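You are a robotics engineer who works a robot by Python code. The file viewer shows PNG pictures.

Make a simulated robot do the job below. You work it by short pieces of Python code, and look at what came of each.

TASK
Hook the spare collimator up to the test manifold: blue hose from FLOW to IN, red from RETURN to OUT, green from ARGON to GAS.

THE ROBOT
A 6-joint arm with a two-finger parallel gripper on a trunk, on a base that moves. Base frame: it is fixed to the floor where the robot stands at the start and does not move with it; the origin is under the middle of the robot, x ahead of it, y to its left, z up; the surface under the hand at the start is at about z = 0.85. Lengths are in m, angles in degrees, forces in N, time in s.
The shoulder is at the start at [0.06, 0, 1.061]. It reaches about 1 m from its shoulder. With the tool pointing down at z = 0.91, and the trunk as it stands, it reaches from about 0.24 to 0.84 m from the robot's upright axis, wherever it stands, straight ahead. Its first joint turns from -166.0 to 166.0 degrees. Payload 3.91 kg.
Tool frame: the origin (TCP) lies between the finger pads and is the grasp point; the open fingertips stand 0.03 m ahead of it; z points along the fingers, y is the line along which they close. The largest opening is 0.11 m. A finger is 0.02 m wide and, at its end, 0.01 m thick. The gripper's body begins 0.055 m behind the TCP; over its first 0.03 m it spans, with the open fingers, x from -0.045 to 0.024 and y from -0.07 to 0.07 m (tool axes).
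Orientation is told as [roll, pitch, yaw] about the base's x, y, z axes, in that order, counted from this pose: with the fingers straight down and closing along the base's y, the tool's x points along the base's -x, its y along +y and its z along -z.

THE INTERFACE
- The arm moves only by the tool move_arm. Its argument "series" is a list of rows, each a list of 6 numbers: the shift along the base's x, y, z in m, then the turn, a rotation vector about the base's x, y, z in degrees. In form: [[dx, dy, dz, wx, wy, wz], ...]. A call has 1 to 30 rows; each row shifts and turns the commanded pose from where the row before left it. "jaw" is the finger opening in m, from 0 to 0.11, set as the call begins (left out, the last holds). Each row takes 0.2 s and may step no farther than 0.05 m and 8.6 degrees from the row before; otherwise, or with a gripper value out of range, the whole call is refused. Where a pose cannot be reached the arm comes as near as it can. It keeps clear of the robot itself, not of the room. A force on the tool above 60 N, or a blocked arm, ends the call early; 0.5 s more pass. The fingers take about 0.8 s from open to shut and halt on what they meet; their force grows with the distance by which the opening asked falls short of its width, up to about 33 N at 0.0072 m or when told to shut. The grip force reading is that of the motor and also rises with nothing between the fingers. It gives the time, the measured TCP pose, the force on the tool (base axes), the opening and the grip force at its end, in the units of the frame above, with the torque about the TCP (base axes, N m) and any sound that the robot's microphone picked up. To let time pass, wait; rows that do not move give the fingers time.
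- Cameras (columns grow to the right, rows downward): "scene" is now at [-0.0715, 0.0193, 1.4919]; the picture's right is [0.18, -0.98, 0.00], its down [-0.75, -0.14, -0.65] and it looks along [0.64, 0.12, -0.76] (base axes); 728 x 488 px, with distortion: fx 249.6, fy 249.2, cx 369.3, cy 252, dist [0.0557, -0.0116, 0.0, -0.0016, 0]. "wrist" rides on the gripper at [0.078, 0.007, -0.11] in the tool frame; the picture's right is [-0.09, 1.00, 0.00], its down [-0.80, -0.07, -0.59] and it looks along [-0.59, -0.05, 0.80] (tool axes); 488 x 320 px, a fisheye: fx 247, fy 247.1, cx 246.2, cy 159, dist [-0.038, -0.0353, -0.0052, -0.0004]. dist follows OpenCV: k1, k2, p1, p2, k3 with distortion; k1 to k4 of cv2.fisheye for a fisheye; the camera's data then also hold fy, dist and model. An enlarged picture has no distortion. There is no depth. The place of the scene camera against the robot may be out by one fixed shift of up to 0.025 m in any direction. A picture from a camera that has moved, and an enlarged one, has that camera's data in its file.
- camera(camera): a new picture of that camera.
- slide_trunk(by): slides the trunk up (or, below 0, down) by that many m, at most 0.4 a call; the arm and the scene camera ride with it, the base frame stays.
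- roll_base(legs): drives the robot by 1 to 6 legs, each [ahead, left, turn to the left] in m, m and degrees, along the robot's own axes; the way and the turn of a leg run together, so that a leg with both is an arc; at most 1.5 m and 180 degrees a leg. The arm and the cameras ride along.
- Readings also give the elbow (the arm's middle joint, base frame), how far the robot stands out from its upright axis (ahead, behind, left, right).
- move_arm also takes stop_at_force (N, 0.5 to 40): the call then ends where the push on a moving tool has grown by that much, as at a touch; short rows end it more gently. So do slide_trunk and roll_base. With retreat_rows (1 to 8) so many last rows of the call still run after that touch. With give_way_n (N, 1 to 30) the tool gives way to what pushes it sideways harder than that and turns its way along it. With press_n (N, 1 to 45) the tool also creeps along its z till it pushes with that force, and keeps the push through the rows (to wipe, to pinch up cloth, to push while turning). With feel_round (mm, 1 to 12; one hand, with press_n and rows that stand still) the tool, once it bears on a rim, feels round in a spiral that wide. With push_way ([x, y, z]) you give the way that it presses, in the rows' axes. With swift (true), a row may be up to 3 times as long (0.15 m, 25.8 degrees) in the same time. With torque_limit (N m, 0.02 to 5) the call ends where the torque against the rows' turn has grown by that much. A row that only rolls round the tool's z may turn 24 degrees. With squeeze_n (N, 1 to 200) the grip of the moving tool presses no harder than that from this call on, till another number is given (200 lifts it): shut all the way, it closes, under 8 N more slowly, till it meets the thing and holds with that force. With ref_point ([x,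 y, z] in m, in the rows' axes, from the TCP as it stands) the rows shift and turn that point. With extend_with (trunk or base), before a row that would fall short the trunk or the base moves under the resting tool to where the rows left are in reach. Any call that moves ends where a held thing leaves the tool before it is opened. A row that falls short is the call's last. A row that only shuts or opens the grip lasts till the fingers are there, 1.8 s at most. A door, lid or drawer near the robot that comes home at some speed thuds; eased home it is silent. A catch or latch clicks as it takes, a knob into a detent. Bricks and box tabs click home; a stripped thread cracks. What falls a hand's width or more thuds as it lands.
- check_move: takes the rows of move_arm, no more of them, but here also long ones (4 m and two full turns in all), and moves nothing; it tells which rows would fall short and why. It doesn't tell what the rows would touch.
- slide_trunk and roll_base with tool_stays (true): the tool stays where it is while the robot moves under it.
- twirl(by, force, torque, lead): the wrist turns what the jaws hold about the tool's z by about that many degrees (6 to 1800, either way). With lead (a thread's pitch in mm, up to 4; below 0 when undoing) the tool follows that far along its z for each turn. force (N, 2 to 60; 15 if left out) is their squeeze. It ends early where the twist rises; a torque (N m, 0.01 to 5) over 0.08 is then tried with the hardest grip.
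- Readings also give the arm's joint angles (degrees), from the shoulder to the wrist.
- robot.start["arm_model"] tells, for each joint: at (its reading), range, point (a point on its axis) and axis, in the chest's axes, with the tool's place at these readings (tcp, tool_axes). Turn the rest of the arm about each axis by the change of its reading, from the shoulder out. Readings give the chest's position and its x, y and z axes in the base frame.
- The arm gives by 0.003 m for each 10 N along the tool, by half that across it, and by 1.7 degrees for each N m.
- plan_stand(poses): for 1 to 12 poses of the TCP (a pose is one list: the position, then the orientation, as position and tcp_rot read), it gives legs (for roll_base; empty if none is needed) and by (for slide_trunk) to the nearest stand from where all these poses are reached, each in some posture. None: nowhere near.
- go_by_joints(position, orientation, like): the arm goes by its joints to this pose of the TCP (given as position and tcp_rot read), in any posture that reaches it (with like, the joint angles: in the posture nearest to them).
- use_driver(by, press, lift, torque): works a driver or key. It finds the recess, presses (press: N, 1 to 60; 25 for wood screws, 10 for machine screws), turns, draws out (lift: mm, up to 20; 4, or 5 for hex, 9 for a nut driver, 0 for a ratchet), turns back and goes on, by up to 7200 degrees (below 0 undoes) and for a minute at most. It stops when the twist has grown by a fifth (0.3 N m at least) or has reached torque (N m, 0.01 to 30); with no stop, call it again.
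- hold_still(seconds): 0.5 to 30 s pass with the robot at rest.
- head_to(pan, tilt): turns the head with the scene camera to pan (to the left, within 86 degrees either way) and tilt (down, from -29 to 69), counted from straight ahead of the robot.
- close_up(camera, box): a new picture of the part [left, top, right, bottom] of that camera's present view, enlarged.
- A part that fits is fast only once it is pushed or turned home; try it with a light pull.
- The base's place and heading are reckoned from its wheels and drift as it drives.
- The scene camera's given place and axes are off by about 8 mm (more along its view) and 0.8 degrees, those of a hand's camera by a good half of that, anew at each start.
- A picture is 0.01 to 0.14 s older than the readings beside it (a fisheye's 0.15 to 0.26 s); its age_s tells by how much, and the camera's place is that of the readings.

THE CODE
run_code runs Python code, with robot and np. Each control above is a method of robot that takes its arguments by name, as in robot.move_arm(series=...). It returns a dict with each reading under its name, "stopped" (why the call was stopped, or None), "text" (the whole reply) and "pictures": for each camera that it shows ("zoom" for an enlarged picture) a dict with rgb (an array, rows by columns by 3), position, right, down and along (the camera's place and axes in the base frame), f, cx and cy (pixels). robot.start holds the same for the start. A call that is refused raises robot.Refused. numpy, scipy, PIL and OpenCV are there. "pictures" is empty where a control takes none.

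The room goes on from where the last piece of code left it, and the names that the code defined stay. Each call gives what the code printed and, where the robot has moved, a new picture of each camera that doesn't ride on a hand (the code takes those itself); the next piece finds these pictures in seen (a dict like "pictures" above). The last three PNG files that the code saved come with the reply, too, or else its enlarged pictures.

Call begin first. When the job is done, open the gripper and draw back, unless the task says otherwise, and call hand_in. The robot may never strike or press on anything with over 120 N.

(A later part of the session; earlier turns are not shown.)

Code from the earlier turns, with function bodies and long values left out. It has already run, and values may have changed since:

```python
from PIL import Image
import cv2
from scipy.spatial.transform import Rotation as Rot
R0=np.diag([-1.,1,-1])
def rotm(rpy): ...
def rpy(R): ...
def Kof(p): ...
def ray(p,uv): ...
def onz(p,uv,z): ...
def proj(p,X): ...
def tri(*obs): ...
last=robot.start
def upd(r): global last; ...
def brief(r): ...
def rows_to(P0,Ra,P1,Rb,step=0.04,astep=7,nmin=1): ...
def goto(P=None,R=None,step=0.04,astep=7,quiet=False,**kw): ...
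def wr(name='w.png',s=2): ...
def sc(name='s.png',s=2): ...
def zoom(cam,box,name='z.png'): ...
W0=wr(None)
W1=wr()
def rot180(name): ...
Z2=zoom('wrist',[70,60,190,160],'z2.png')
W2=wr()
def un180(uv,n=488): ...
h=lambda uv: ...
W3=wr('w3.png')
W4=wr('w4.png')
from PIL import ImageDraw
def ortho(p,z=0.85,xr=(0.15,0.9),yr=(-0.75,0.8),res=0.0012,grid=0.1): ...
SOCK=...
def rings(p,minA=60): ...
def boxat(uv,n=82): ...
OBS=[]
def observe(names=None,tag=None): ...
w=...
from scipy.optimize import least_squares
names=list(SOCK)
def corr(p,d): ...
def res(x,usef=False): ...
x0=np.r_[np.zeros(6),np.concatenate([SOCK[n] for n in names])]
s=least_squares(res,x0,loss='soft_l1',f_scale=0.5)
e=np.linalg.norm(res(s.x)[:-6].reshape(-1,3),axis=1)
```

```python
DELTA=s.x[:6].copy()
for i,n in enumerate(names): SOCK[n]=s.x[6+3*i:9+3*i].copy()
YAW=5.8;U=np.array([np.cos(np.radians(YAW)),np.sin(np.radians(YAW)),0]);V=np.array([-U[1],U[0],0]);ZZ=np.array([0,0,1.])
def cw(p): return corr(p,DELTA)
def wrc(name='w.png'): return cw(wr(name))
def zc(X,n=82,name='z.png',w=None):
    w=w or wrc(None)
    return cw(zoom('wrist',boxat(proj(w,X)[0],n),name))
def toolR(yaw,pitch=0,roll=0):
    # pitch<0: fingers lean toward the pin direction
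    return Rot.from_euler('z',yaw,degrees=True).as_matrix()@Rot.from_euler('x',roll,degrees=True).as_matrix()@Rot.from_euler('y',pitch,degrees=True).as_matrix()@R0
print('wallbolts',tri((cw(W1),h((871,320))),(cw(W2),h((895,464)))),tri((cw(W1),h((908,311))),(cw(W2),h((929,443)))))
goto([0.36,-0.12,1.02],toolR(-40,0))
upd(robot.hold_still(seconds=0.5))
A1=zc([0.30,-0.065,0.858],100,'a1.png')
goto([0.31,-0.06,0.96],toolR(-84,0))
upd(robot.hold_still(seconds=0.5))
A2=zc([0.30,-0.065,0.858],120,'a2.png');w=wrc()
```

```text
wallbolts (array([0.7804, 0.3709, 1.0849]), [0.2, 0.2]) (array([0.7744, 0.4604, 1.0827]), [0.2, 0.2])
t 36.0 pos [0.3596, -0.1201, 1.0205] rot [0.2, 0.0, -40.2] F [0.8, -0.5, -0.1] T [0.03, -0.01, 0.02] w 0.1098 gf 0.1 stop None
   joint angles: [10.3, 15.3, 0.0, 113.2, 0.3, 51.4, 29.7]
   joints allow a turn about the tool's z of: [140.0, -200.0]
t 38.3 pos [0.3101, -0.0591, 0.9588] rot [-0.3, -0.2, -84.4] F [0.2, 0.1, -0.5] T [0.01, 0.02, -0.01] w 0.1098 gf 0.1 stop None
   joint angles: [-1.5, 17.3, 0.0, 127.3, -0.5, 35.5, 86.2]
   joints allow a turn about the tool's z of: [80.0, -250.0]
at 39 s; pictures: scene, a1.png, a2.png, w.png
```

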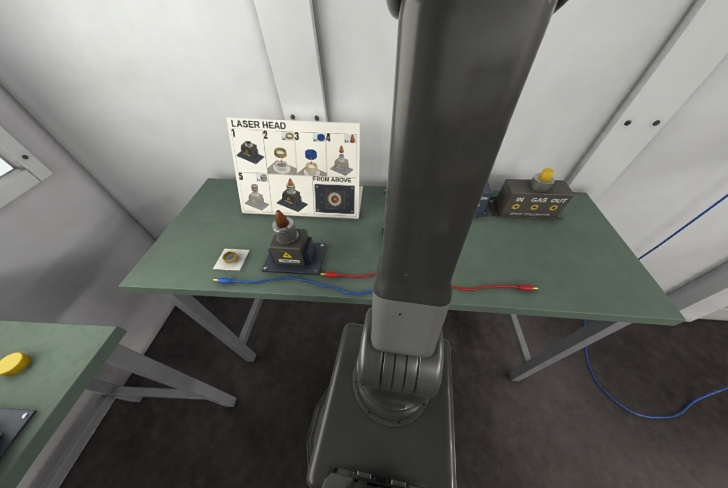

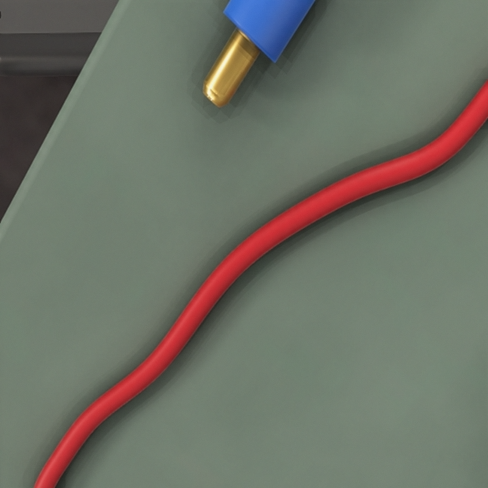

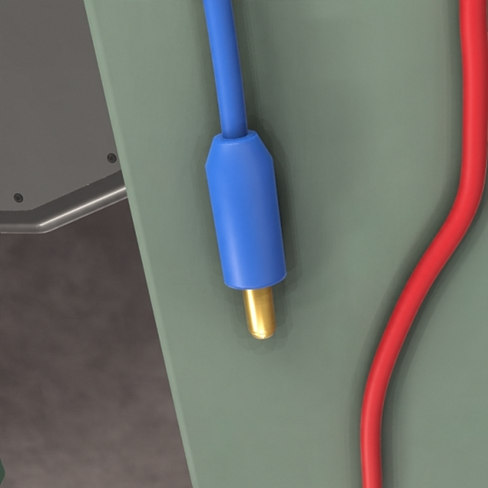

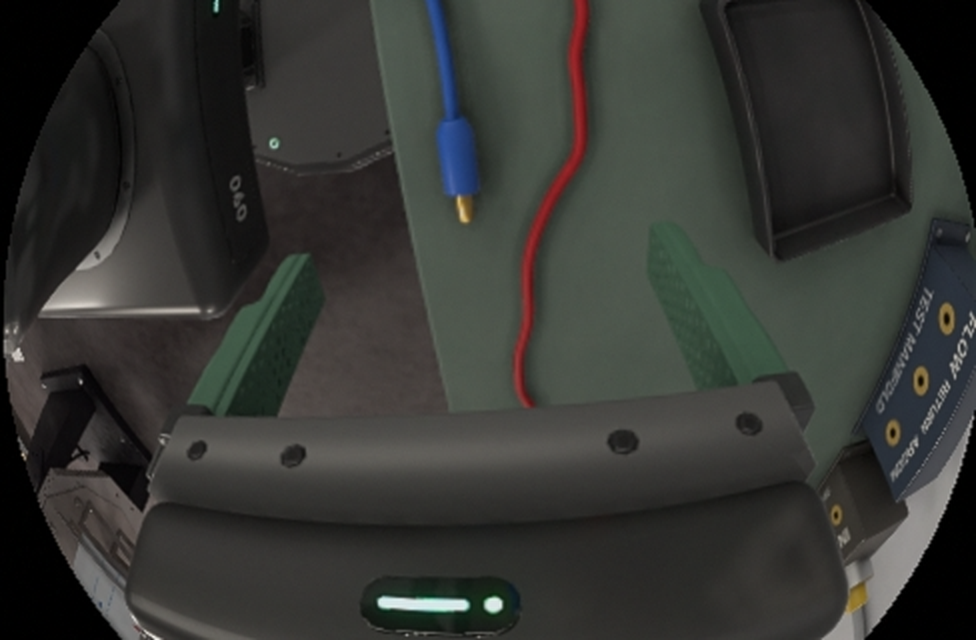

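```python
print(tri((A1,(211,100)),(A2,(263,335))))
goto([0.33,-0.05,0.93],toolR(-20,0),jaw=0.11)
upd(robot.hold_still(seconds=0.5))
w=wrc();print(proj(w,[0.30,-0.065,0.858]))
goto([0.28,-0.07,0.93],toolR(-30,0),jaw=0.11)
upd(robot.hold_still(seconds=0.5))
A3=zc([0.30,-0.062,0.858],120,'a3.png')
goto([0.30,-0.04,0.93],toolR(-110,0),jaw=0.11)
upd(robot.hold_still(seconds=0.5))
A4=zc([0.30,-0.062,0.858],120,'a4.png')
```

```text
(array([ 0.3025, -0.0802,  0.8626]), [0.1, 0.1])
t 41.1 pos [0.3305, -0.0508, 0.9294] rot [0.3, 0.2, -19.7] F [-0.4, -0.1, 0.0] T [-0.01, 0.02, 0.03] w 0.1098 gf 0.2 stop None
   joint angles: [-2.7, 24.5, 0.0, 125.9, 0.7, 29.7, 21.9]
   joints allow a turn about the tool's z of: [150.0, -190.0]
[[207.083  79.378]]
t 43.1 pos [0.2804, -0.0708, 0.9304] rot [-0.1, 0.0, -30.1] F [-0.6, 0.3, 1.0] T [0.01, 0.03, -0.04] w 0.1098 gf 0.1 stop None
   joint angles: [1.0, 20.9, 0.0, 132.9, -0.3, 26.2, 29.2]
   joints allow a turn about the tool's z of: [140.0, -200.0]
t 46.4 pos [0.2987, -0.0389, 0.9291] rot [0.2, -0.3, -110.3] F [0.3, 0.5, 0.7] T [0.0, 0.01, -0.01] w 0.1098 gf 0.1 stop None
   joint angles: [-6.6, 21.9, 0.0, 131.4, -0.9, 26.6, 117.7]
   joints allow a turn about the tool's z of: [50.0, -290.0]
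at 47 s; pictures: scene, w.png, a3.png, a4.png
```

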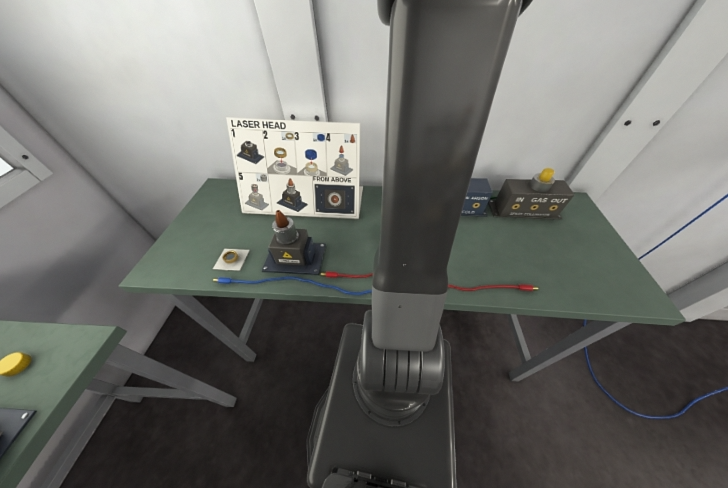

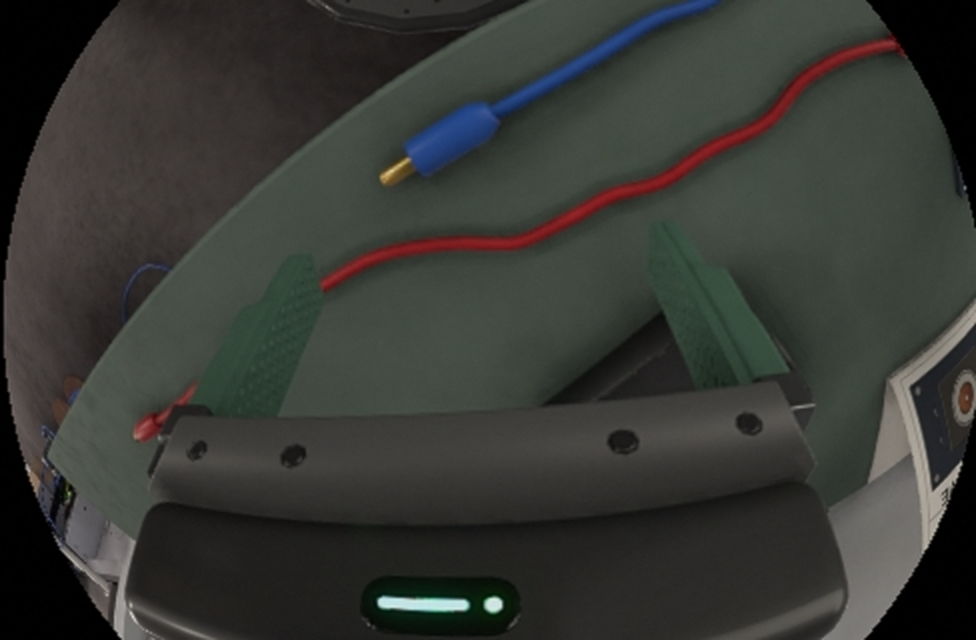

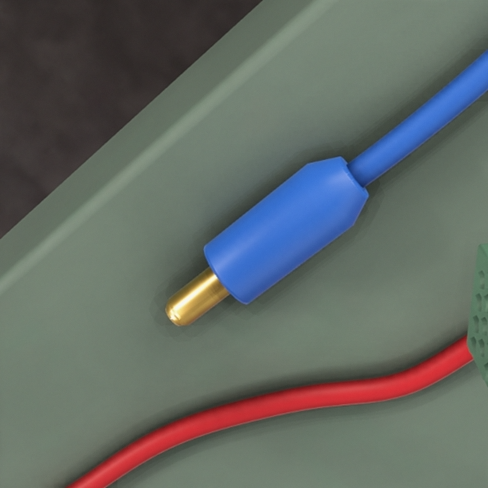

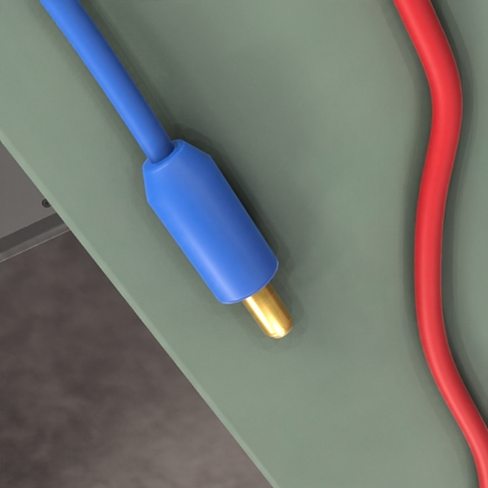

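```python
DIM=dict(r=0.008,L1=0.030,L2=0.038,r2=0.005,rp=0.003,Lp=0.015)
def dirv(yaw,el): 
    y,e=np.radians([yaw,el]);return np.array([np.cos(y)*np.cos(e),np.sin(y)*np.cos(e),np.sin(e)])
TH=np.linspace(0,2*np.pi,48,endpoint=False)
def circ(F,a,s_,r):
    b=np.cross(a,[0.1,0.05,1]);b/=np.linalg.norm(b);c=np.cross(a,b)
    return F+a*s_+r*(np.outer(np.cos(TH),b)+np.outer(np.sin(TH),c))
def hulls(p,F,a,D):
    B=np.vstack([circ(F,a,0,D['r']),circ(F,a,-D['L1'],D['r']),circ(F,a,-D['L2'],D['r2'])])
    P=np.vstack([circ(F,a,0,D['rp']),circ(F,a,D['Lp']-0.0015,D['rp']),circ(F,a,D['Lp']-0.0004,D['rp']-0.0006),circ(F,a,D['Lp'],D['rp']-0.0014)])
    out=[]
    for Q in (B,P):
        uv=proj(p,Q);i=cv2.convexHull(uv.astype(np.float32),returnPoints=False).ravel();out.append(uv[i])
    return out
def sd(H,pts):
    e=np.roll(H,-1,0)-H;L=np.linalg.norm(e,axis=1);k=L>1e-6;n=np.stack([e[:,1],-e[:,0]],1)[k]/L[k,None];Hh=H[k]
    if ((H.mean(0)-Hh)*n).sum(1).mean()>0:n=-n
    return (pts@n.T-(Hh*n).sum(1)).max(1)
def masks(p,col):
    im=cv2.GaussianBlur(p['rgb'],(0,0),0.7);hsv=cv2.cvtColor(im,cv2.COLOR_RGB2HSV).astype(int);H,S,Vv=hsv[...,0],hsv[...,1],hsv[...,2]
    if col=='blue': m=(H>100)&(H<125)&(S>110)&(Vv>70)
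    elif col=='red': m=((H<7)|(H>170))&(S>100)&(Vv>60)
    else: m=(H>55)&(H<82)&(S>140)&(Vv>45)
    R,G,B=[im[...,i].astype(int) for i in range(3)]
    g=((H>10)&(H<34)&(S>70)&(R>G)&(Vv>60))|((R>215)&(G>200)&(R>=G)&(R>B+8))
    f=lambda m:cv2.morphologyEx(m.astype(np.uint8),cv2.MORPH_CLOSE,np.ones((5,5),np.uint8))
    return f(m),f(g)
def cpts(m):
    cs,_=cv2.findContours(m,cv2.RETR_EXTERNAL,cv2.CHAIN_APPROX_NONE);cs=[c.reshape(-1,2) for c in cs if len(c)>25]
    if not cs: return np.zeros((0,2))
    c=np.vstack(cs).astype(float);k=(c>1).all(1)&(c[:,0]<m.shape[1]-2)&(c[:,1]<m.shape[0]-2);return c[k]
def fitplug(views,col,F,yaw,el=0,freedim=False,zfix=None,elfix=None,gates=(0.008,0.004,0.002,0.001,0.0007),prior=None,verbose=True):
    C=[[cpts(m) for m in masks(p,col)] for p in views];keys=list(DIM)
    x=np.r_[np.array(F)*1000,yaw,el,[DIM[k]*1000 for k in keys] if freedim else []]
    def un(x):
        D=dict(zip(keys,x[5:]/1000)) if freedim else DIM
        return x[:3]/1000,dirv(x[3],x[4]),D
    for gate in gates:
        F_,a,D=un(x);sel=[]
        for p,(cb,cp) in zip(views,C):
            k=((F_-p['position'])@p['along'])/p['f'];hb,hp=hulls(p,F_,a,D)
            b=cb[np.abs(sd(hb,cb))*k<gate] if len(cb) else cb
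            if len(b):
                hose=proj(p,[F_-a*(D['L2']+0.002)])[0];b=b[np.linalg.norm(b-hose,axis=1)*k>0.0045]
                ax=proj(p,[F_-a*D['L2'],F_]);t=(b-ax[0])@(ax[1]-ax[0])/np.linalg.norm(ax[1]-ax[0]);b=b[t*k>-0.004]
            q=cp[(np.abs(sd(hp,cp))*k<gate)&(sd(hb,cp)*k>0.0008)] if len(cp) else cp
            sel.append((b,q,k))
        def rf(x):
            F_,a,D=un(x);o=[]
            for p,(b,q,k) in zip(views,sel):
                hb,hp=hulls(p,F_,a,D)
                if len(b):o.append((sd(hb,b)+0.5)*k*1000)
                if len(q):o.append((sd(hp,q)+0.5)*k*1000)
            if zfix is not None:o.append(np.full(400,(x[2]-zfix*1000)*3))
            if elfix is not None:o.append(np.full(400,(x[4]-elfix)))
            if prior is not None:o.append(prior(F_,a))
            return np.concatenate(o)
        s_=least_squares(rf,x,loss='soft_l1',f_scale=gate*1000/4,diff_step=None,max_nfev=40);x=s_.x
    F_,a,D=un(x)
    if verbose: print('F',F_,'yaw %.1f el %.1f'%(x[3],x[4]),'rms %.2f'%np.sqrt(np.mean(rf(x)**2)),[(len(b),len(q)) for b,q,k in sel],{k:round(v*1000,2) for k,v in D.items()} if freedim else '')
    return F_,x[3],x[4],D
def overlay(views,F,yaw,el,D=None,name='ov.png',pts=()):
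    ims=[]
    for p in views:
        im=p['rgb'].copy()
        for Hh in hulls(p,F,dirv(yaw,el),D or DIM): cv2.polylines(im,[np.round(Hh*16).astype(np.int32)],True,(255,255,255),1,cv2.LINE_AA,4)
        for X in pts:
            u=proj(p,X)[0];cv2.drawMarker(im,(int(round(u[0])),int(round(u[1]))),(255,0,255),cv2.MARKER_CROSS,10,1)
        ims.append(im)
    Image.fromarray(np.hstack(ims)).save(name)
F,y_,e_,D=fitplug([A1,A2,A3,A4],'blue',[0.301,-0.066,0.8626],-86,0,freedim=True)
overlay([A2,A3,A4],F,y_,e_,D)
```

```text
F [ 0.3005 -0.0649  0.8606] yaw -83.8 el 0.5 rms 0.35 [(125, 138), (377, 113), (337, 103), (343, 105)] {'r': np.float64(8.03), 'L1': np.float64(27.95), 'L2': np.float64(42.54), 'r2': np.float64(-0.5), 'rp': np.float64(3.76), 'Lp': np.float64(15.84)}
at 47 s; pictures: ov.png
```

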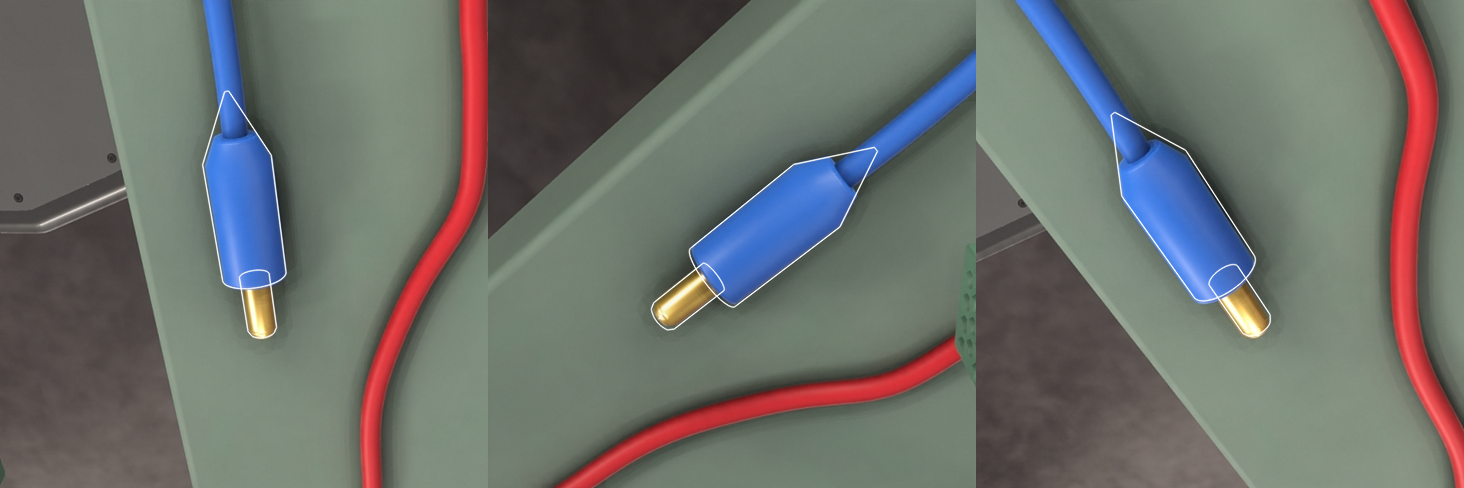

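```python
DIM.update(r=0.008,L1=0.028,L2=0.0345,r2=0.005,rp=0.0036,Lp=0.016)
F,y_,e_,_=fitplug([A2,A3,A4],'blue',F,y_,0)
ZT=0.8526
def Rnow(): return rotm(last['tcp_rot'])
def Pnow(): return np.array(last['position'])
def grasp_pose(F,yaw,pitch,sg=0.0155,clear=0.001,zt=None):
    zt=ZT if zt is None else zt
    R=toolR(yaw,pitch);a=dirv(yaw,0);G=np.array(F)-a*sg
    ztip=zt+clear+0.01*abs(np.sin(np.radians(pitch)))
    zt_=R[:,2];tip=G+zt_*(ztip-G[2])/zt_[2]
    return tip-0.03*zt_,R
def fine(P,R,n=2,tol=0.0003,**kw):
    for i in range(n):
        e=np.array(P)-Pnow();w=Rot.from_matrix(R@Rnow().T).as_rotvec(degrees=True)
        if np.linalg.norm(e)<tol and np.linalg.norm(w)<0.25: break
        upd(robot.move_arm(series=[[float(x) for x in list(e)+list(w)],[0]*6],**kw))
P,R=grasp_pose(F,y_,-12);print(P)
goto(P+[0,0,0.03],R,jaw=0.034)
fine(P+[0,0,0.03],R);brief(last)
w=wrc()
G1=zc(F-dirv(y_,0)*0.012,130,'g1.png')
```

```text
F [ 0.3003 -0.0651  0.8608] yaw -84.2 el 1.1 rms 0.31 [(326, 111), (292, 87), (311, 105)] 
[ 0.2982 -0.0445  0.885 ]
t 48.2 pos [0.2975, -0.0451, 0.9155] rot [-0.1, -11.6, -84.0] F [-0.3, -0.3, -0.9] T [0.01, -0.03, -0.02] w 0.0342 gf 0.0 stop None
   joint angles: [-11.9, 26.5, 0.0, 138.7, -36.3, 19.8, 130.6]
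   joints allow a turn about the tool's z of: [40.0, -300.0]
t 49.3 pos [0.2984, -0.0462, 0.9162] rot [0.3, -12.2, -84.5] F [-0.6, 0.0, -1.1] T [0.01, 0.01, 0.0] w 0.0342 gf 0.2 stop None
   joint angles: [-12.0, 26.7, 0.0, 139.4, -39.6, 19.2, 134.6]
   joints allow a turn about the tool's z of: [40.0, -300.0]
at 49 s; pictures: scene, w.png, g1.png
```

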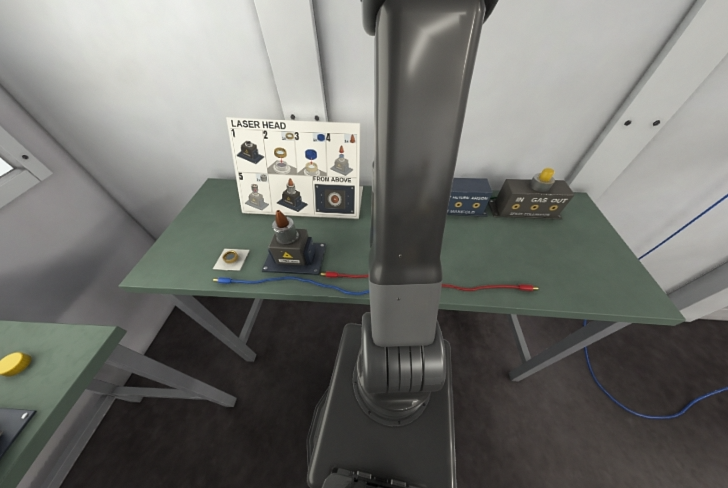

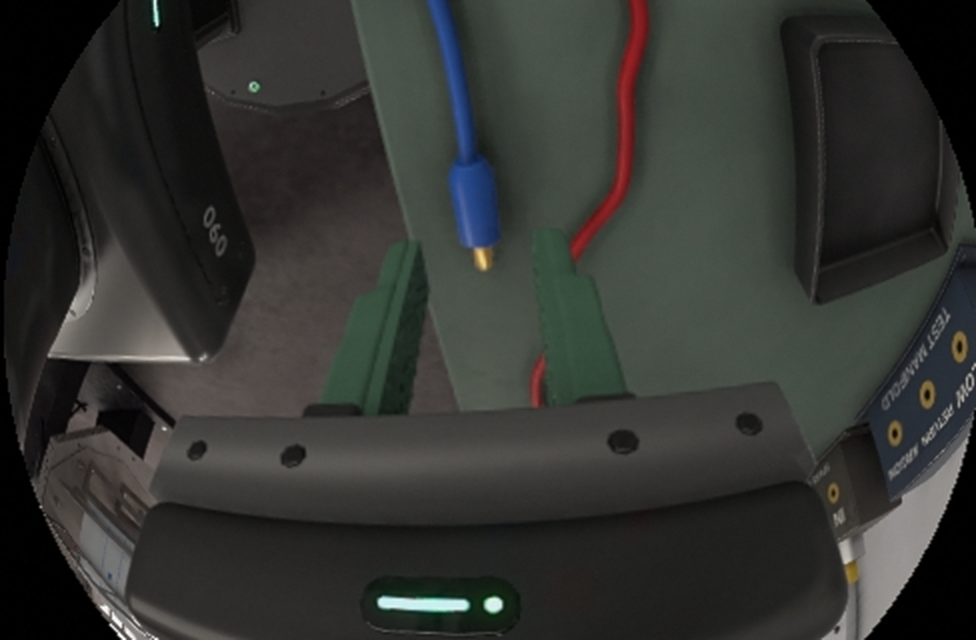

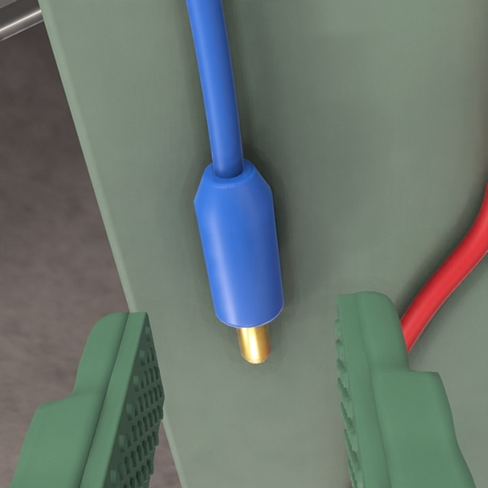

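```python
def totool(X): return Rnow().T@(np.array(X)-Pnow())
for uv in ((146,313),(337,295),(163,420)):
    o,d=ray(G1,uv);o=totool(o);d=Rnow().T@d;print(o+d*(0.03-o[2])/d[2])
F1,y1,e1,_=fitplug([G1],'blue',F,y_,0,zfix=0.8606,elfix=0)
P,R=grasp_pose(F1,y_,-12)
goto(P+[0,0,0.006],R,step=0.01)
r=upd(robot.move_arm(series=[[0,0,-0.001,0,0,0]]*11,stop_at_force=3));brief(r)
r=upd(robot.hold_still(seconds=0.5));brief(r)
```

```text
[ 0.0091 -0.0183  0.03  ]
[0.0094 0.018  0.03  ]
[-0.0157 -0.0194  0.03  ]
F [ 0.2994 -0.063   0.8606] yaw -84.3 el -0.0 rms 0.12 [(357, 82)] 
t 50.3 pos [0.296, -0.0416, 0.889] rot [-0.4, -12.3, -84.4] F [-0.5, 0.3, 0.9] T [-0.01, 0.01, -0.01] w 0.0342 gf 0.0 stop None
   joint angles: [-6.8, 33.0, 0.0, 142.3, -67.1, 13.4, 158.0]
   joints allow a turn about the tool's z of: [20.0, 0.0]
t 52.7 pos [0.2963, -0.0417, 0.8889] rot [-0.4, -11.7, -84.5] F [-0.2, 0.0, 0.7] T [0.0, 0.0, 0.0] w 0.0342 gf 0.0 stop None
   joint angles: [-6.9, 33.0, 0.0, 142.0, -64.9, 13.0, 155.7]
   joints allow a turn about the tool's z of: [20.0, 0.0]
t 53.2 pos [0.2963, -0.0417, 0.8889] rot [-0.4, -11.7, -84.5] F [-0.4, 0.3, -0.5] T [0.01, -0.01, 0.05] w 0.0342 gf 0.1 stop None
   mean force: [-0.11, 0.07, -0.01]
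   joint angles: [-6.9, 33.0, 0.0, 142.0, -64.9, 13.0, 155.7]
at 53 s; pictures: scene
```

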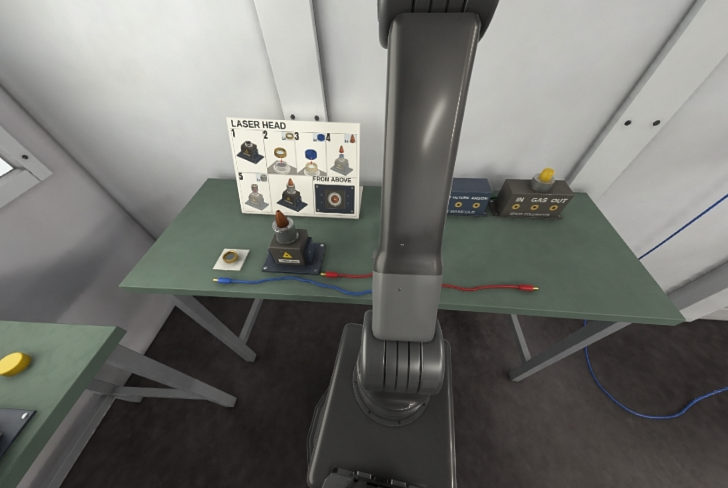

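```python
print(robot.check_move(series=[[0,0,-0.006,0,0,0]])['text'])
goto(Pnow()+[0,0,0.04],R)
r=upd(robot.slide_trunk(by=-0.10,tool_stays=True));brief(r);print(r['chest position'],r['elbow'])
print(robot.check_move(series=[[0,0,-0.046,0,0,0]])['text'])
```

```text
would fall short: row 1 (row 1: the arm would meet the robot's body; short by 0.006 m and 0.0 degrees; another posture of the arm reaches the last pose; with extend_with the robot looks for a place from which the rows are in reach)
t 54.1 pos [0.2974, -0.0413, 0.9309] rot [0.2, -12.2, -84.0] F [0.2, 0.4, -0.1] T [0.01, 0.04, 0.05] w 0.0342 gf 0.1 stop None
   joint angles: [-14.4, 22.9, 0.0, 137.8, -30.9, 24.0, 127.2]
   joints allow a turn about the tool's z of: [40.0, -300.0]
t 56.2 pos [0.2969, -0.0411, 0.9314] rot [0.2, -12.2, -84.0] F [0.2, 0.4, 0.3] T [0.0, -0.06, 0.01] w 0.0342 gf 0.1 stop None
   joint angles: [-16.3, 3.4, 0.0, 128.2, -15.5, 51.5, 110.3]
[0.0006, 0.0, 0.9617] [0.0348, -0.0081, 1.3957]
every row is in reach
at 56 s; pictures: scene
```

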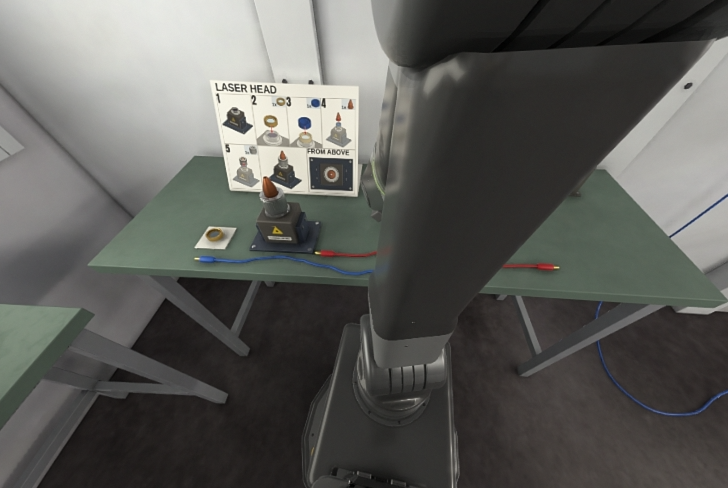

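```python
upd(robot.hold_still(seconds=0.5))
G1=zc(F-dirv(y_,0)*0.012,130,None)
F1,y1,e1,_=fitplug([G1],'blue',F,y_,0,zfix=0.8606,elfix=0)
P,R=grasp_pose(F1,y1,-12);print(P)
goto(P+[0,0,0.007],R,step=0.01)
r=upd(robot.move_arm(series=[[0,0,-0.001,0,0,0]]*12,stop_at_force=3));brief(r)
r=upd(robot.hold_still(seconds=0.5));brief(r)
G2=zc(F-dirv(y_,0)*0.012,130,'g2.png')
F2,y2,e2,_=fitplug([G2],'blue',F,y_,0,elfix=0)
```

```text
F [ 0.2996 -0.0646  0.8606] yaw -84.3 el -0.0 rms 0.11 [(334, 79)] 
[ 0.2975 -0.044   0.885 ]
t 58.0 pos [0.2974, -0.0443, 0.8917] rot [0.2, -11.8, -84.4] F [-0.3, -0.2, -1.2] T [0.01, 0.01, 0.01] w 0.0342 gf 0.0 stop None
   joint angles: [-14.9, 10.2, 0.0, 131.9, -17.9, 41.1, 113.2]
   joints allow a turn about the tool's z of: [60.0, -280.0]
t 61.0 pos [0.2985, -0.0424, 0.8816] rot [0.0, -11.9, -84.3] F [0.6, -0.9, 0.6] T [-0.01, 0.01, 0.07] w 0.0342 gf 0.0 stop stopped in row 12: the force on the tool changed by as much as was asked; the commanded pose now lies on the row's line, as far along as the tool got
   joint angles: [-15.0, 12.3, 0.0, 132.8, -19.3, 38.4, 114.8]
   joints allow a turn about the tool's z of: [50.0, -280.0]
   stopped in row 12: the force on the tool changed by as much as was asked; the commanded pose now lies on the row's line, as far along as the tool got
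t 61.5 pos [0.2985, -0.0424, 0.8816] rot [0.0, -11.9, -84.3] F [-0.3, -0.2, 0.6] T [0.02, 0.02, 0.01] w 0.0342 gf 0.1 stop None
   mean force: [0.13, -0.13, 0.57]
   joint angles: [-15.0, 12.3, 0.0, 132.8, -19.3, 38.4, 114.8]
F [ 0.2994 -0.067   0.8566] yaw -84.2 el -0.0 rms 0.11 [(393, 77)]
at 62 s; pictures: scene, g2.png
```

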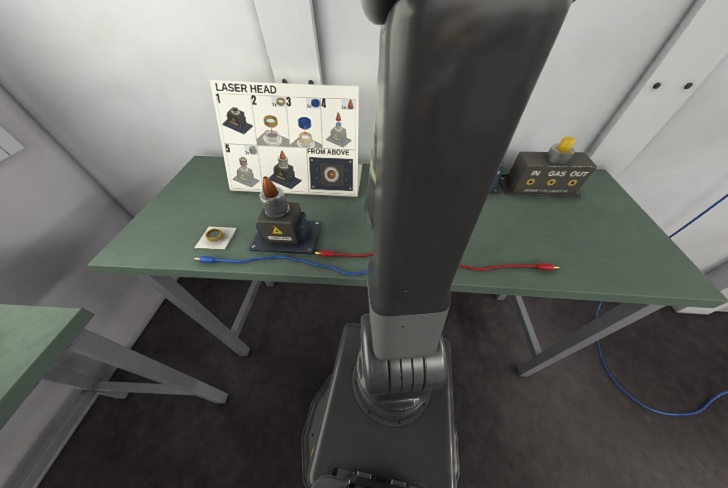

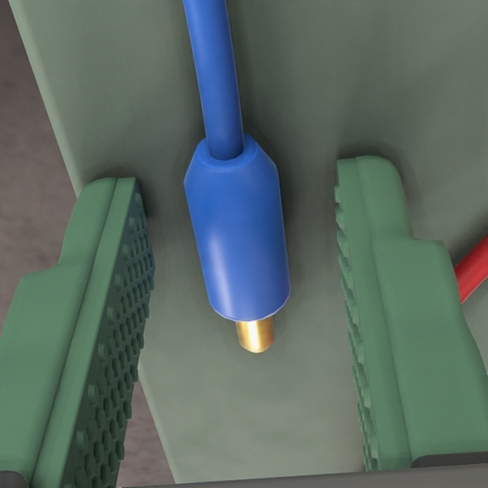

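```python
def mv(rows,**kw):
    rows=[[float(x) for x in (list(q)+[0,0,0])[:6]] for q in rows]
    return upd(robot.move_arm(series=rows,**kw))
r=mv([[0.0,-0.001,0.001],[0,0,0]]);brief(r)
r=mv([[0,0,0]]*3,jaw=0.0);brief(r)
G3=zc(F-dirv(y_,0)*0.012,130,'g3.png')
F3,y3,e3,_=fitplug([G3],'blue',F,y_,0,elfix=0);print(totool(F3))
r=mv([[0,0,0.01]]*3+[[0,0,0]]*2);brief(r)
G4=zc(F-dirv(y_,0)*0.012+[0,0,0.03],130,'g4.png')
F4,y4,e4,_=fitplug([G4],'blue',F+[0,0,0.03],y_,0);print(totool(F4))
```

```text
t 62.0 pos [0.2986, -0.045, 0.882] rot [0.1, -11.9, -84.3] F [0.0, 0.6, -0.9] T [0.0, 0.0, -0.02] w 0.0342 gf 0.1 stop None
   joint angles: [-14.7, 12.1, 0.0, 132.7, -19.2, 38.5, 114.4]
   joints allow a turn about the tool's z of: [50.0, -280.0]
t 63.4 pos [0.2987, -0.0449, 0.8818] rot [0.1, -11.9, -84.3] F [0.0, -0.5, 0.0] T [-0.01, 0.0, -0.02] w 0.0146 gf 33.0 stop None
   mean force: [-0.06, 0.1, 0.22]
   joint angles: [-14.7, 12.2, 0.0, 132.7, -19.2, 38.5, 114.5]
   joints allow a turn about the tool's z of: [50.0, -280.0]
F [ 0.3    -0.0657  0.857 ] yaw -84.6 el 0.0 rms 0.14 [(294, 80)] 
[-0.0153 -0.0009  0.0285]
t 64.5 pos [0.2974, -0.0441, 0.9127] rot [0.1, -11.9, -84.3] F [0.6, -0.2, -0.1] T [0.01, -0.01, 0.02] w 0.0146 gf 32.5 stop None
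   mean force: [-0.51, 0.43, -0.03]
   joint angles: [-15.1, 6.5, 0.0, 129.8, -16.3, 46.7, 110.9]
   joints allow a turn about the tool's z of: [60.0, -280.0]
F [ 0.2999 -0.0691  0.8876] yaw -84.3 el 1.3 rms 0.30 [(296, 84)] 
[-0.0194 -0.      0.0298]
at 65 s; pictures: scene, g3.png, g4.png
```

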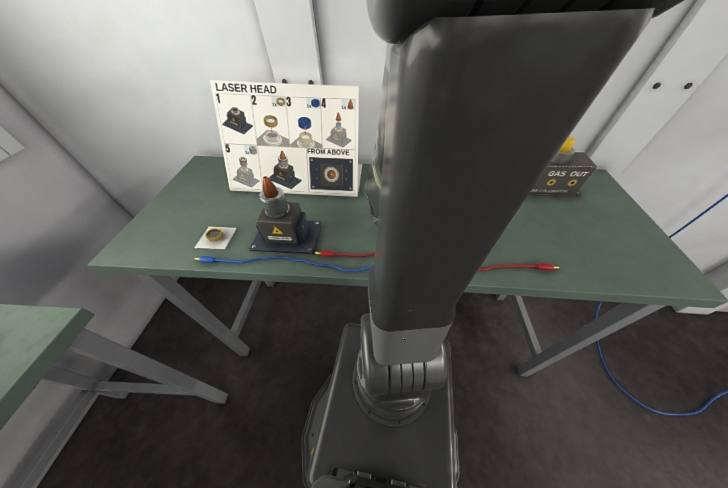

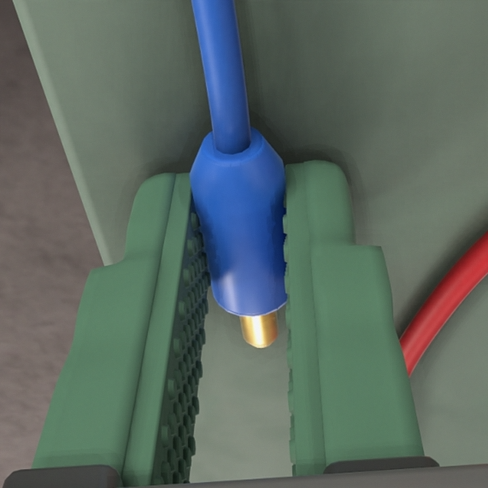

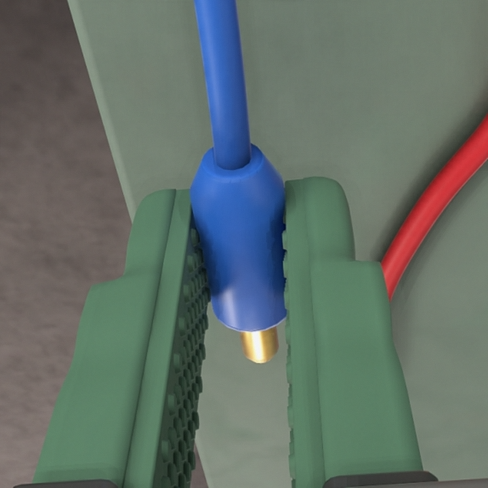

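```python
def T(u,v,z): return U*u+V*v+ZZ*z
def uvz(X): X=np.array(X);return np.array([X@U,X@V,X[2]])
print(uvz(Pnow()))
goto(T(0.305,-0.30,0.925),toolR(-84,-12),step=0.02)
goto(T(0.36,-0.45,0.925),toolR(-70,-12),step=0.02)
goto(T(0.42,-0.55,0.91),toolR(-60,-12),step=0.02)
w=wrc();s_=sc()
```

```text
[ 0.2914 -0.0739  0.9127]
t 67.5 pos [0.3333, -0.2678, 0.9245] rot [0.1, -11.9, -84.3] F [-0.3, -0.9, -0.5] T [-0.06, -0.04, -0.01] w 0.0146 gf 32.9 stop None
   joint angles: [29.6, 19.1, 0.0, 111.5, -14.3, 43.2, 64.6]
   joints allow a turn about the tool's z of: [100.0, -230.0]
t 70.2 pos [0.4036, -0.4104, 0.9253] rot [-0.2, -12.4, -69.9] F [0.2, 0.4, -0.5] T [-0.01, -0.02, 0.02] w 0.0146 gf 33.8 stop None
   joint angles: [40.7, 34.4, 0.0, 86.5, -8.3, 48.6, 34.1]
   joints allow a turn about the tool's z of: [140.0, -200.0]
t 71.9 pos [0.473, -0.5058, 0.9103] rot [-0.1, -11.9, -59.6] F [-0.1, 0.8, -0.4] T [0.01, -0.02, 0.02] w 0.0146 gf 33.1 stop None
   joint angles: [43.9, 48.3, 0.0, 63.2, -3.9, 57.1, 17.6]
   joints allow a turn about the tool's z of: [150.0, -190.0]
at 72 s; pictures: scene, w.png, s.png
```

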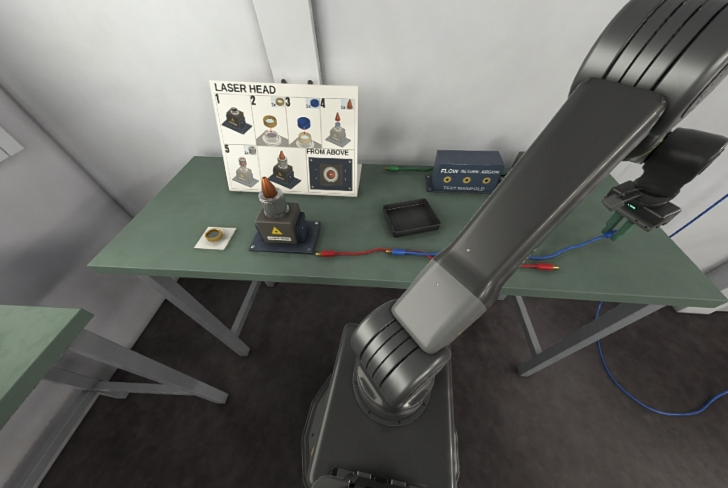

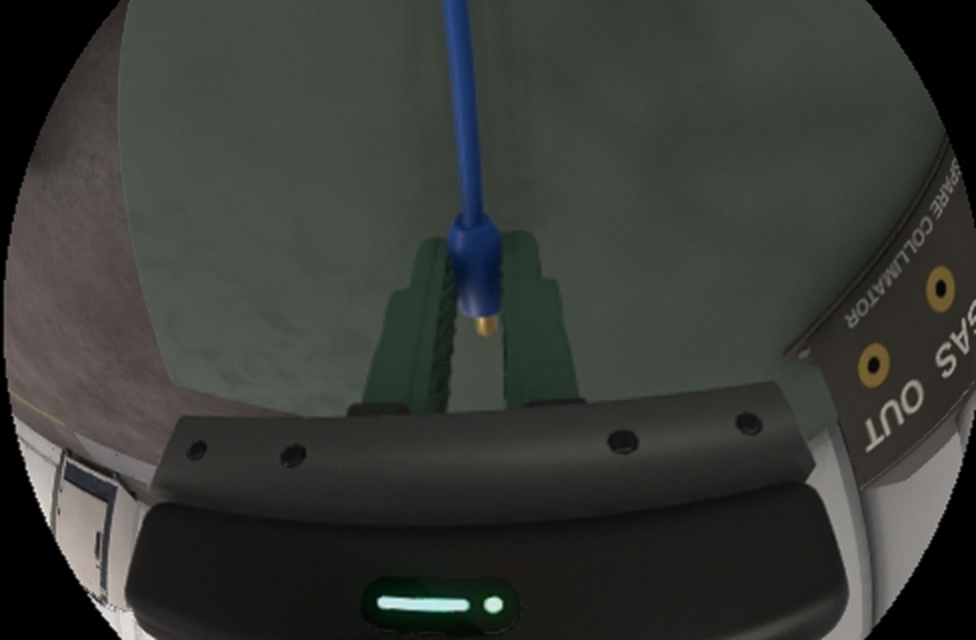

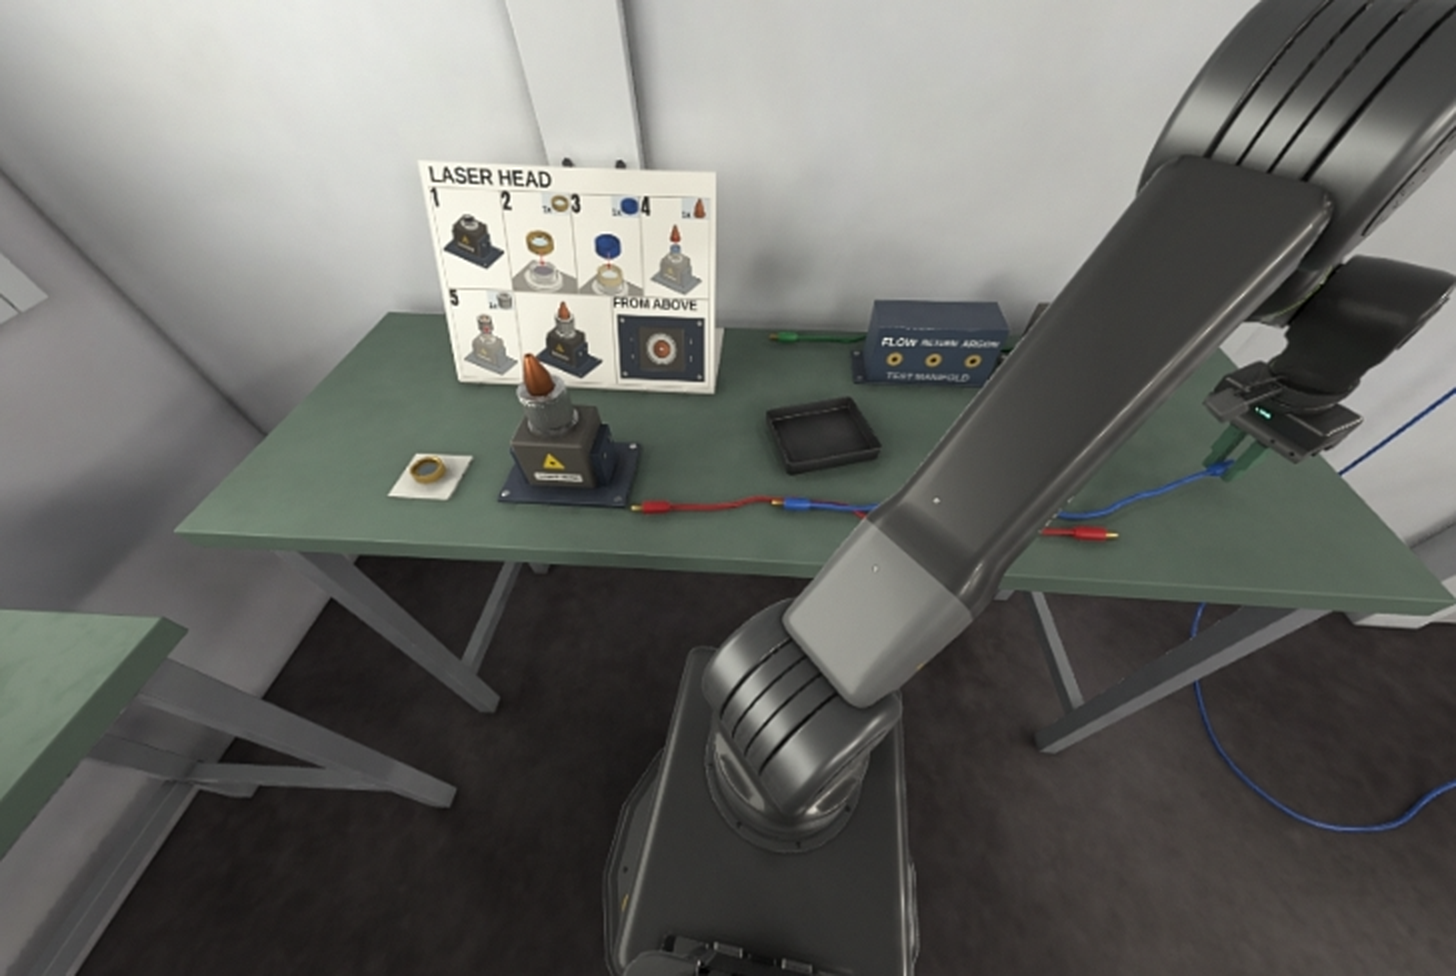

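```python
z=zoom('scene',[350,200,470,300],'z.png')
def fromtool(x): return Pnow()+Rnow()@np.array(x)
Fh=fromtool([-0.0153,-0.0009,0.0285])
G5=zc(Fh-dirv(-60,0)*0.012,130,None)
F5,y5,e5,_=fitplug([G5],'blue',Fh,-60,0,gates=(0.002,0.001,0.0007,0.0005));print(totool(F5))
F6,y6,e6,_=fitplug([G5],'blue',Fh,-60,0,elfix=0,gates=(0.002,0.001,0.0007,0.0005));print(totool(F6))
overlay([G5],F5,y5,e5)
```

```text
F [ 0.4849 -0.5269  0.8829] yaw -63.2 el 0.2 rms 0.25 [(187, 12)] 
[-0.0181 -0.0003  0.0318]
F [ 0.4849 -0.5269  0.8828] yaw -63.3 el -0.0 rms 0.13 [(187, 10)] 
[-0.018  -0.0004  0.0319]
at 72 s; pictures: z.png, ov.png
```

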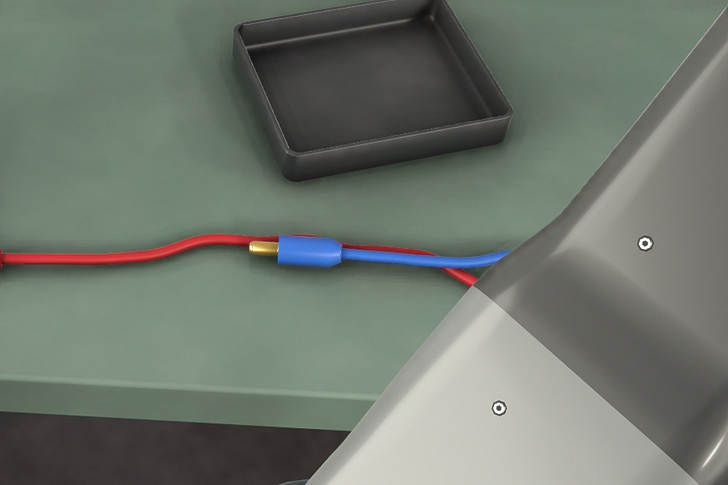

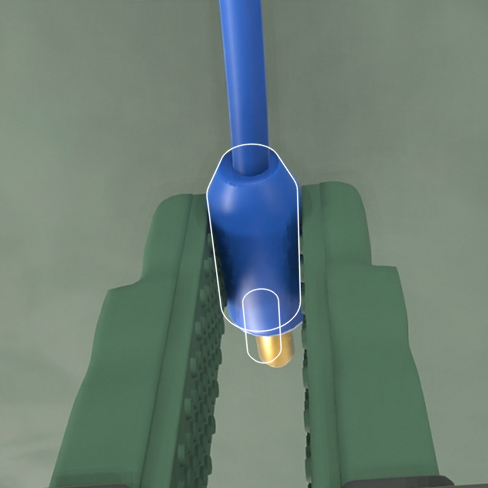

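```python
def recrop(p,c=(-0.0,0.0),half=0.15,n=600):
    # resample about fixed normalised camera coords
    xs=np.linspace(c[0]-half*0.6,c[0]+half*0.6,int(n*0.6));ys=np.linspace(c[1]-half,c[1]+half,n);X,Y=np.meshgrid(xs,ys)
    return cv2.remap(p['rgb'],(X*p['f']+p['cx']).astype(np.float32),(Y*p['f']+p['cy']).astype(np.float32),cv2.INTER_CUBIC)
c=((240-G3['cx'])/G3['f'],(240-G3['cy'])/G3['f']);print(c,G3['f'],G4['f'],G5['f'])
Image.fromarray(np.hstack([recrop(g,c,0.17,720) for g in (G3,G4,G5)])).save('cmp.png')
```

```text
(-0.03300406740267284, -0.08634514816966882) 860.5 856.9 854.2
at 72 s; pictures: cmp.png
```

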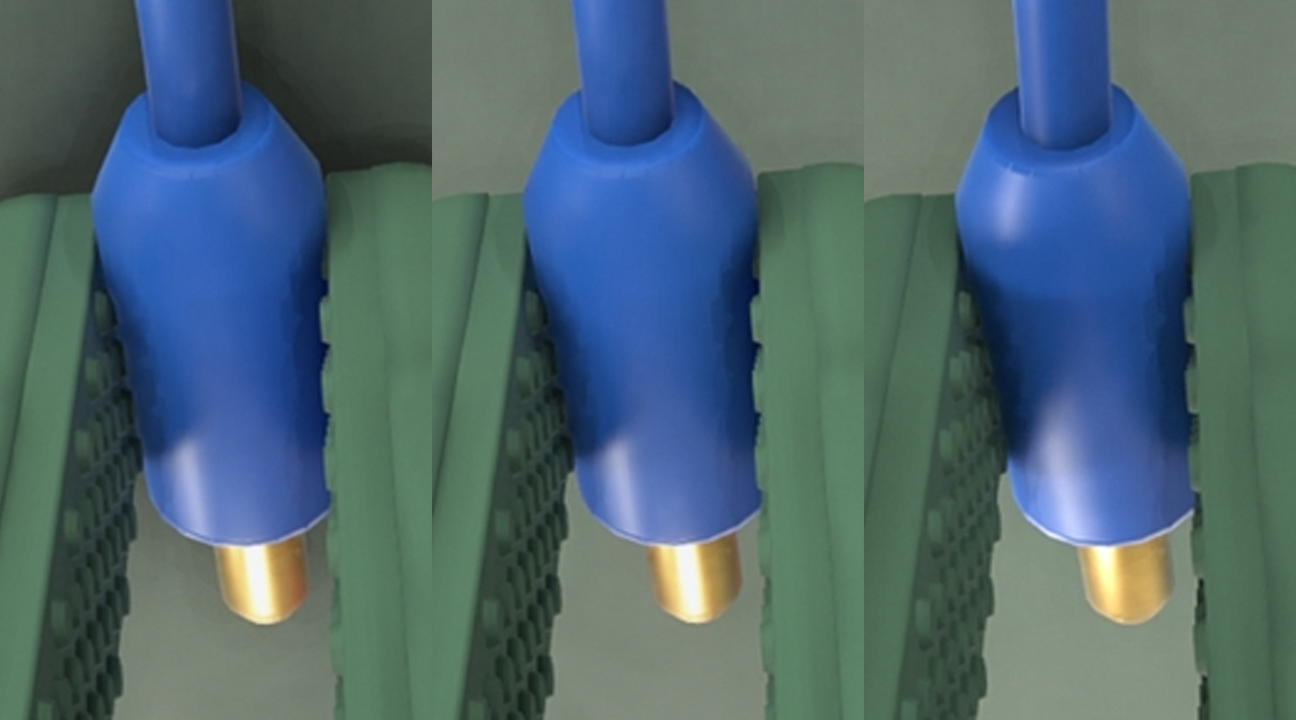

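```python
r=robot.camera(camera='wrist');print([k for k in r])
upd(robot.hold_still(seconds=0.5))
p=robot.camera(camera='wrist')['pictures']['wrist']
C=np.stack([p['right'],p['down'],p['along']],1)
print(totool(p['position']),Rnow().T@C)
def chk(P,R):
    rows=rows_to(Pnow(),Rnow(),P,R,0.1,20);t=robot.check_move(series=[[float(x) for x in q] for q in rows])['text'];print(t);return t.startswith('every')
if chk(T(0.50,-0.63,1.15),toolR(-60,-35)):
    goto(T(0.50,-0.63,1.15),toolR(-60,-35),step=0.015)
z=zoom('scene',[350,190,530,310],'z.png')
```

```text
['stopped', 'text', 'taken', 'pictures']
[ 0.0783  0.0087 -0.1099] [[-0.0883 -0.8003 -0.593 ]
 [ 0.996  -0.0712 -0.0524]
 [-0.0003 -0.5953  0.8035]]
every row is in reach
t 76.4 pos [0.5616, -0.5755, 1.1506] rot [0.0, -34.7, -60.0] F [0.0, 0.2, -0.7] T [-0.02, 0.02, -0.02] w 0.0146 gf 33.0 stop None
   joint angles: [41.2, 47.5, 0.0, 32.0, -11.4, 67.6, 20.0]
   joints allow a turn about the tool's z of: [150.0, -190.0]
at 76 s; pictures: scene, z.png
```

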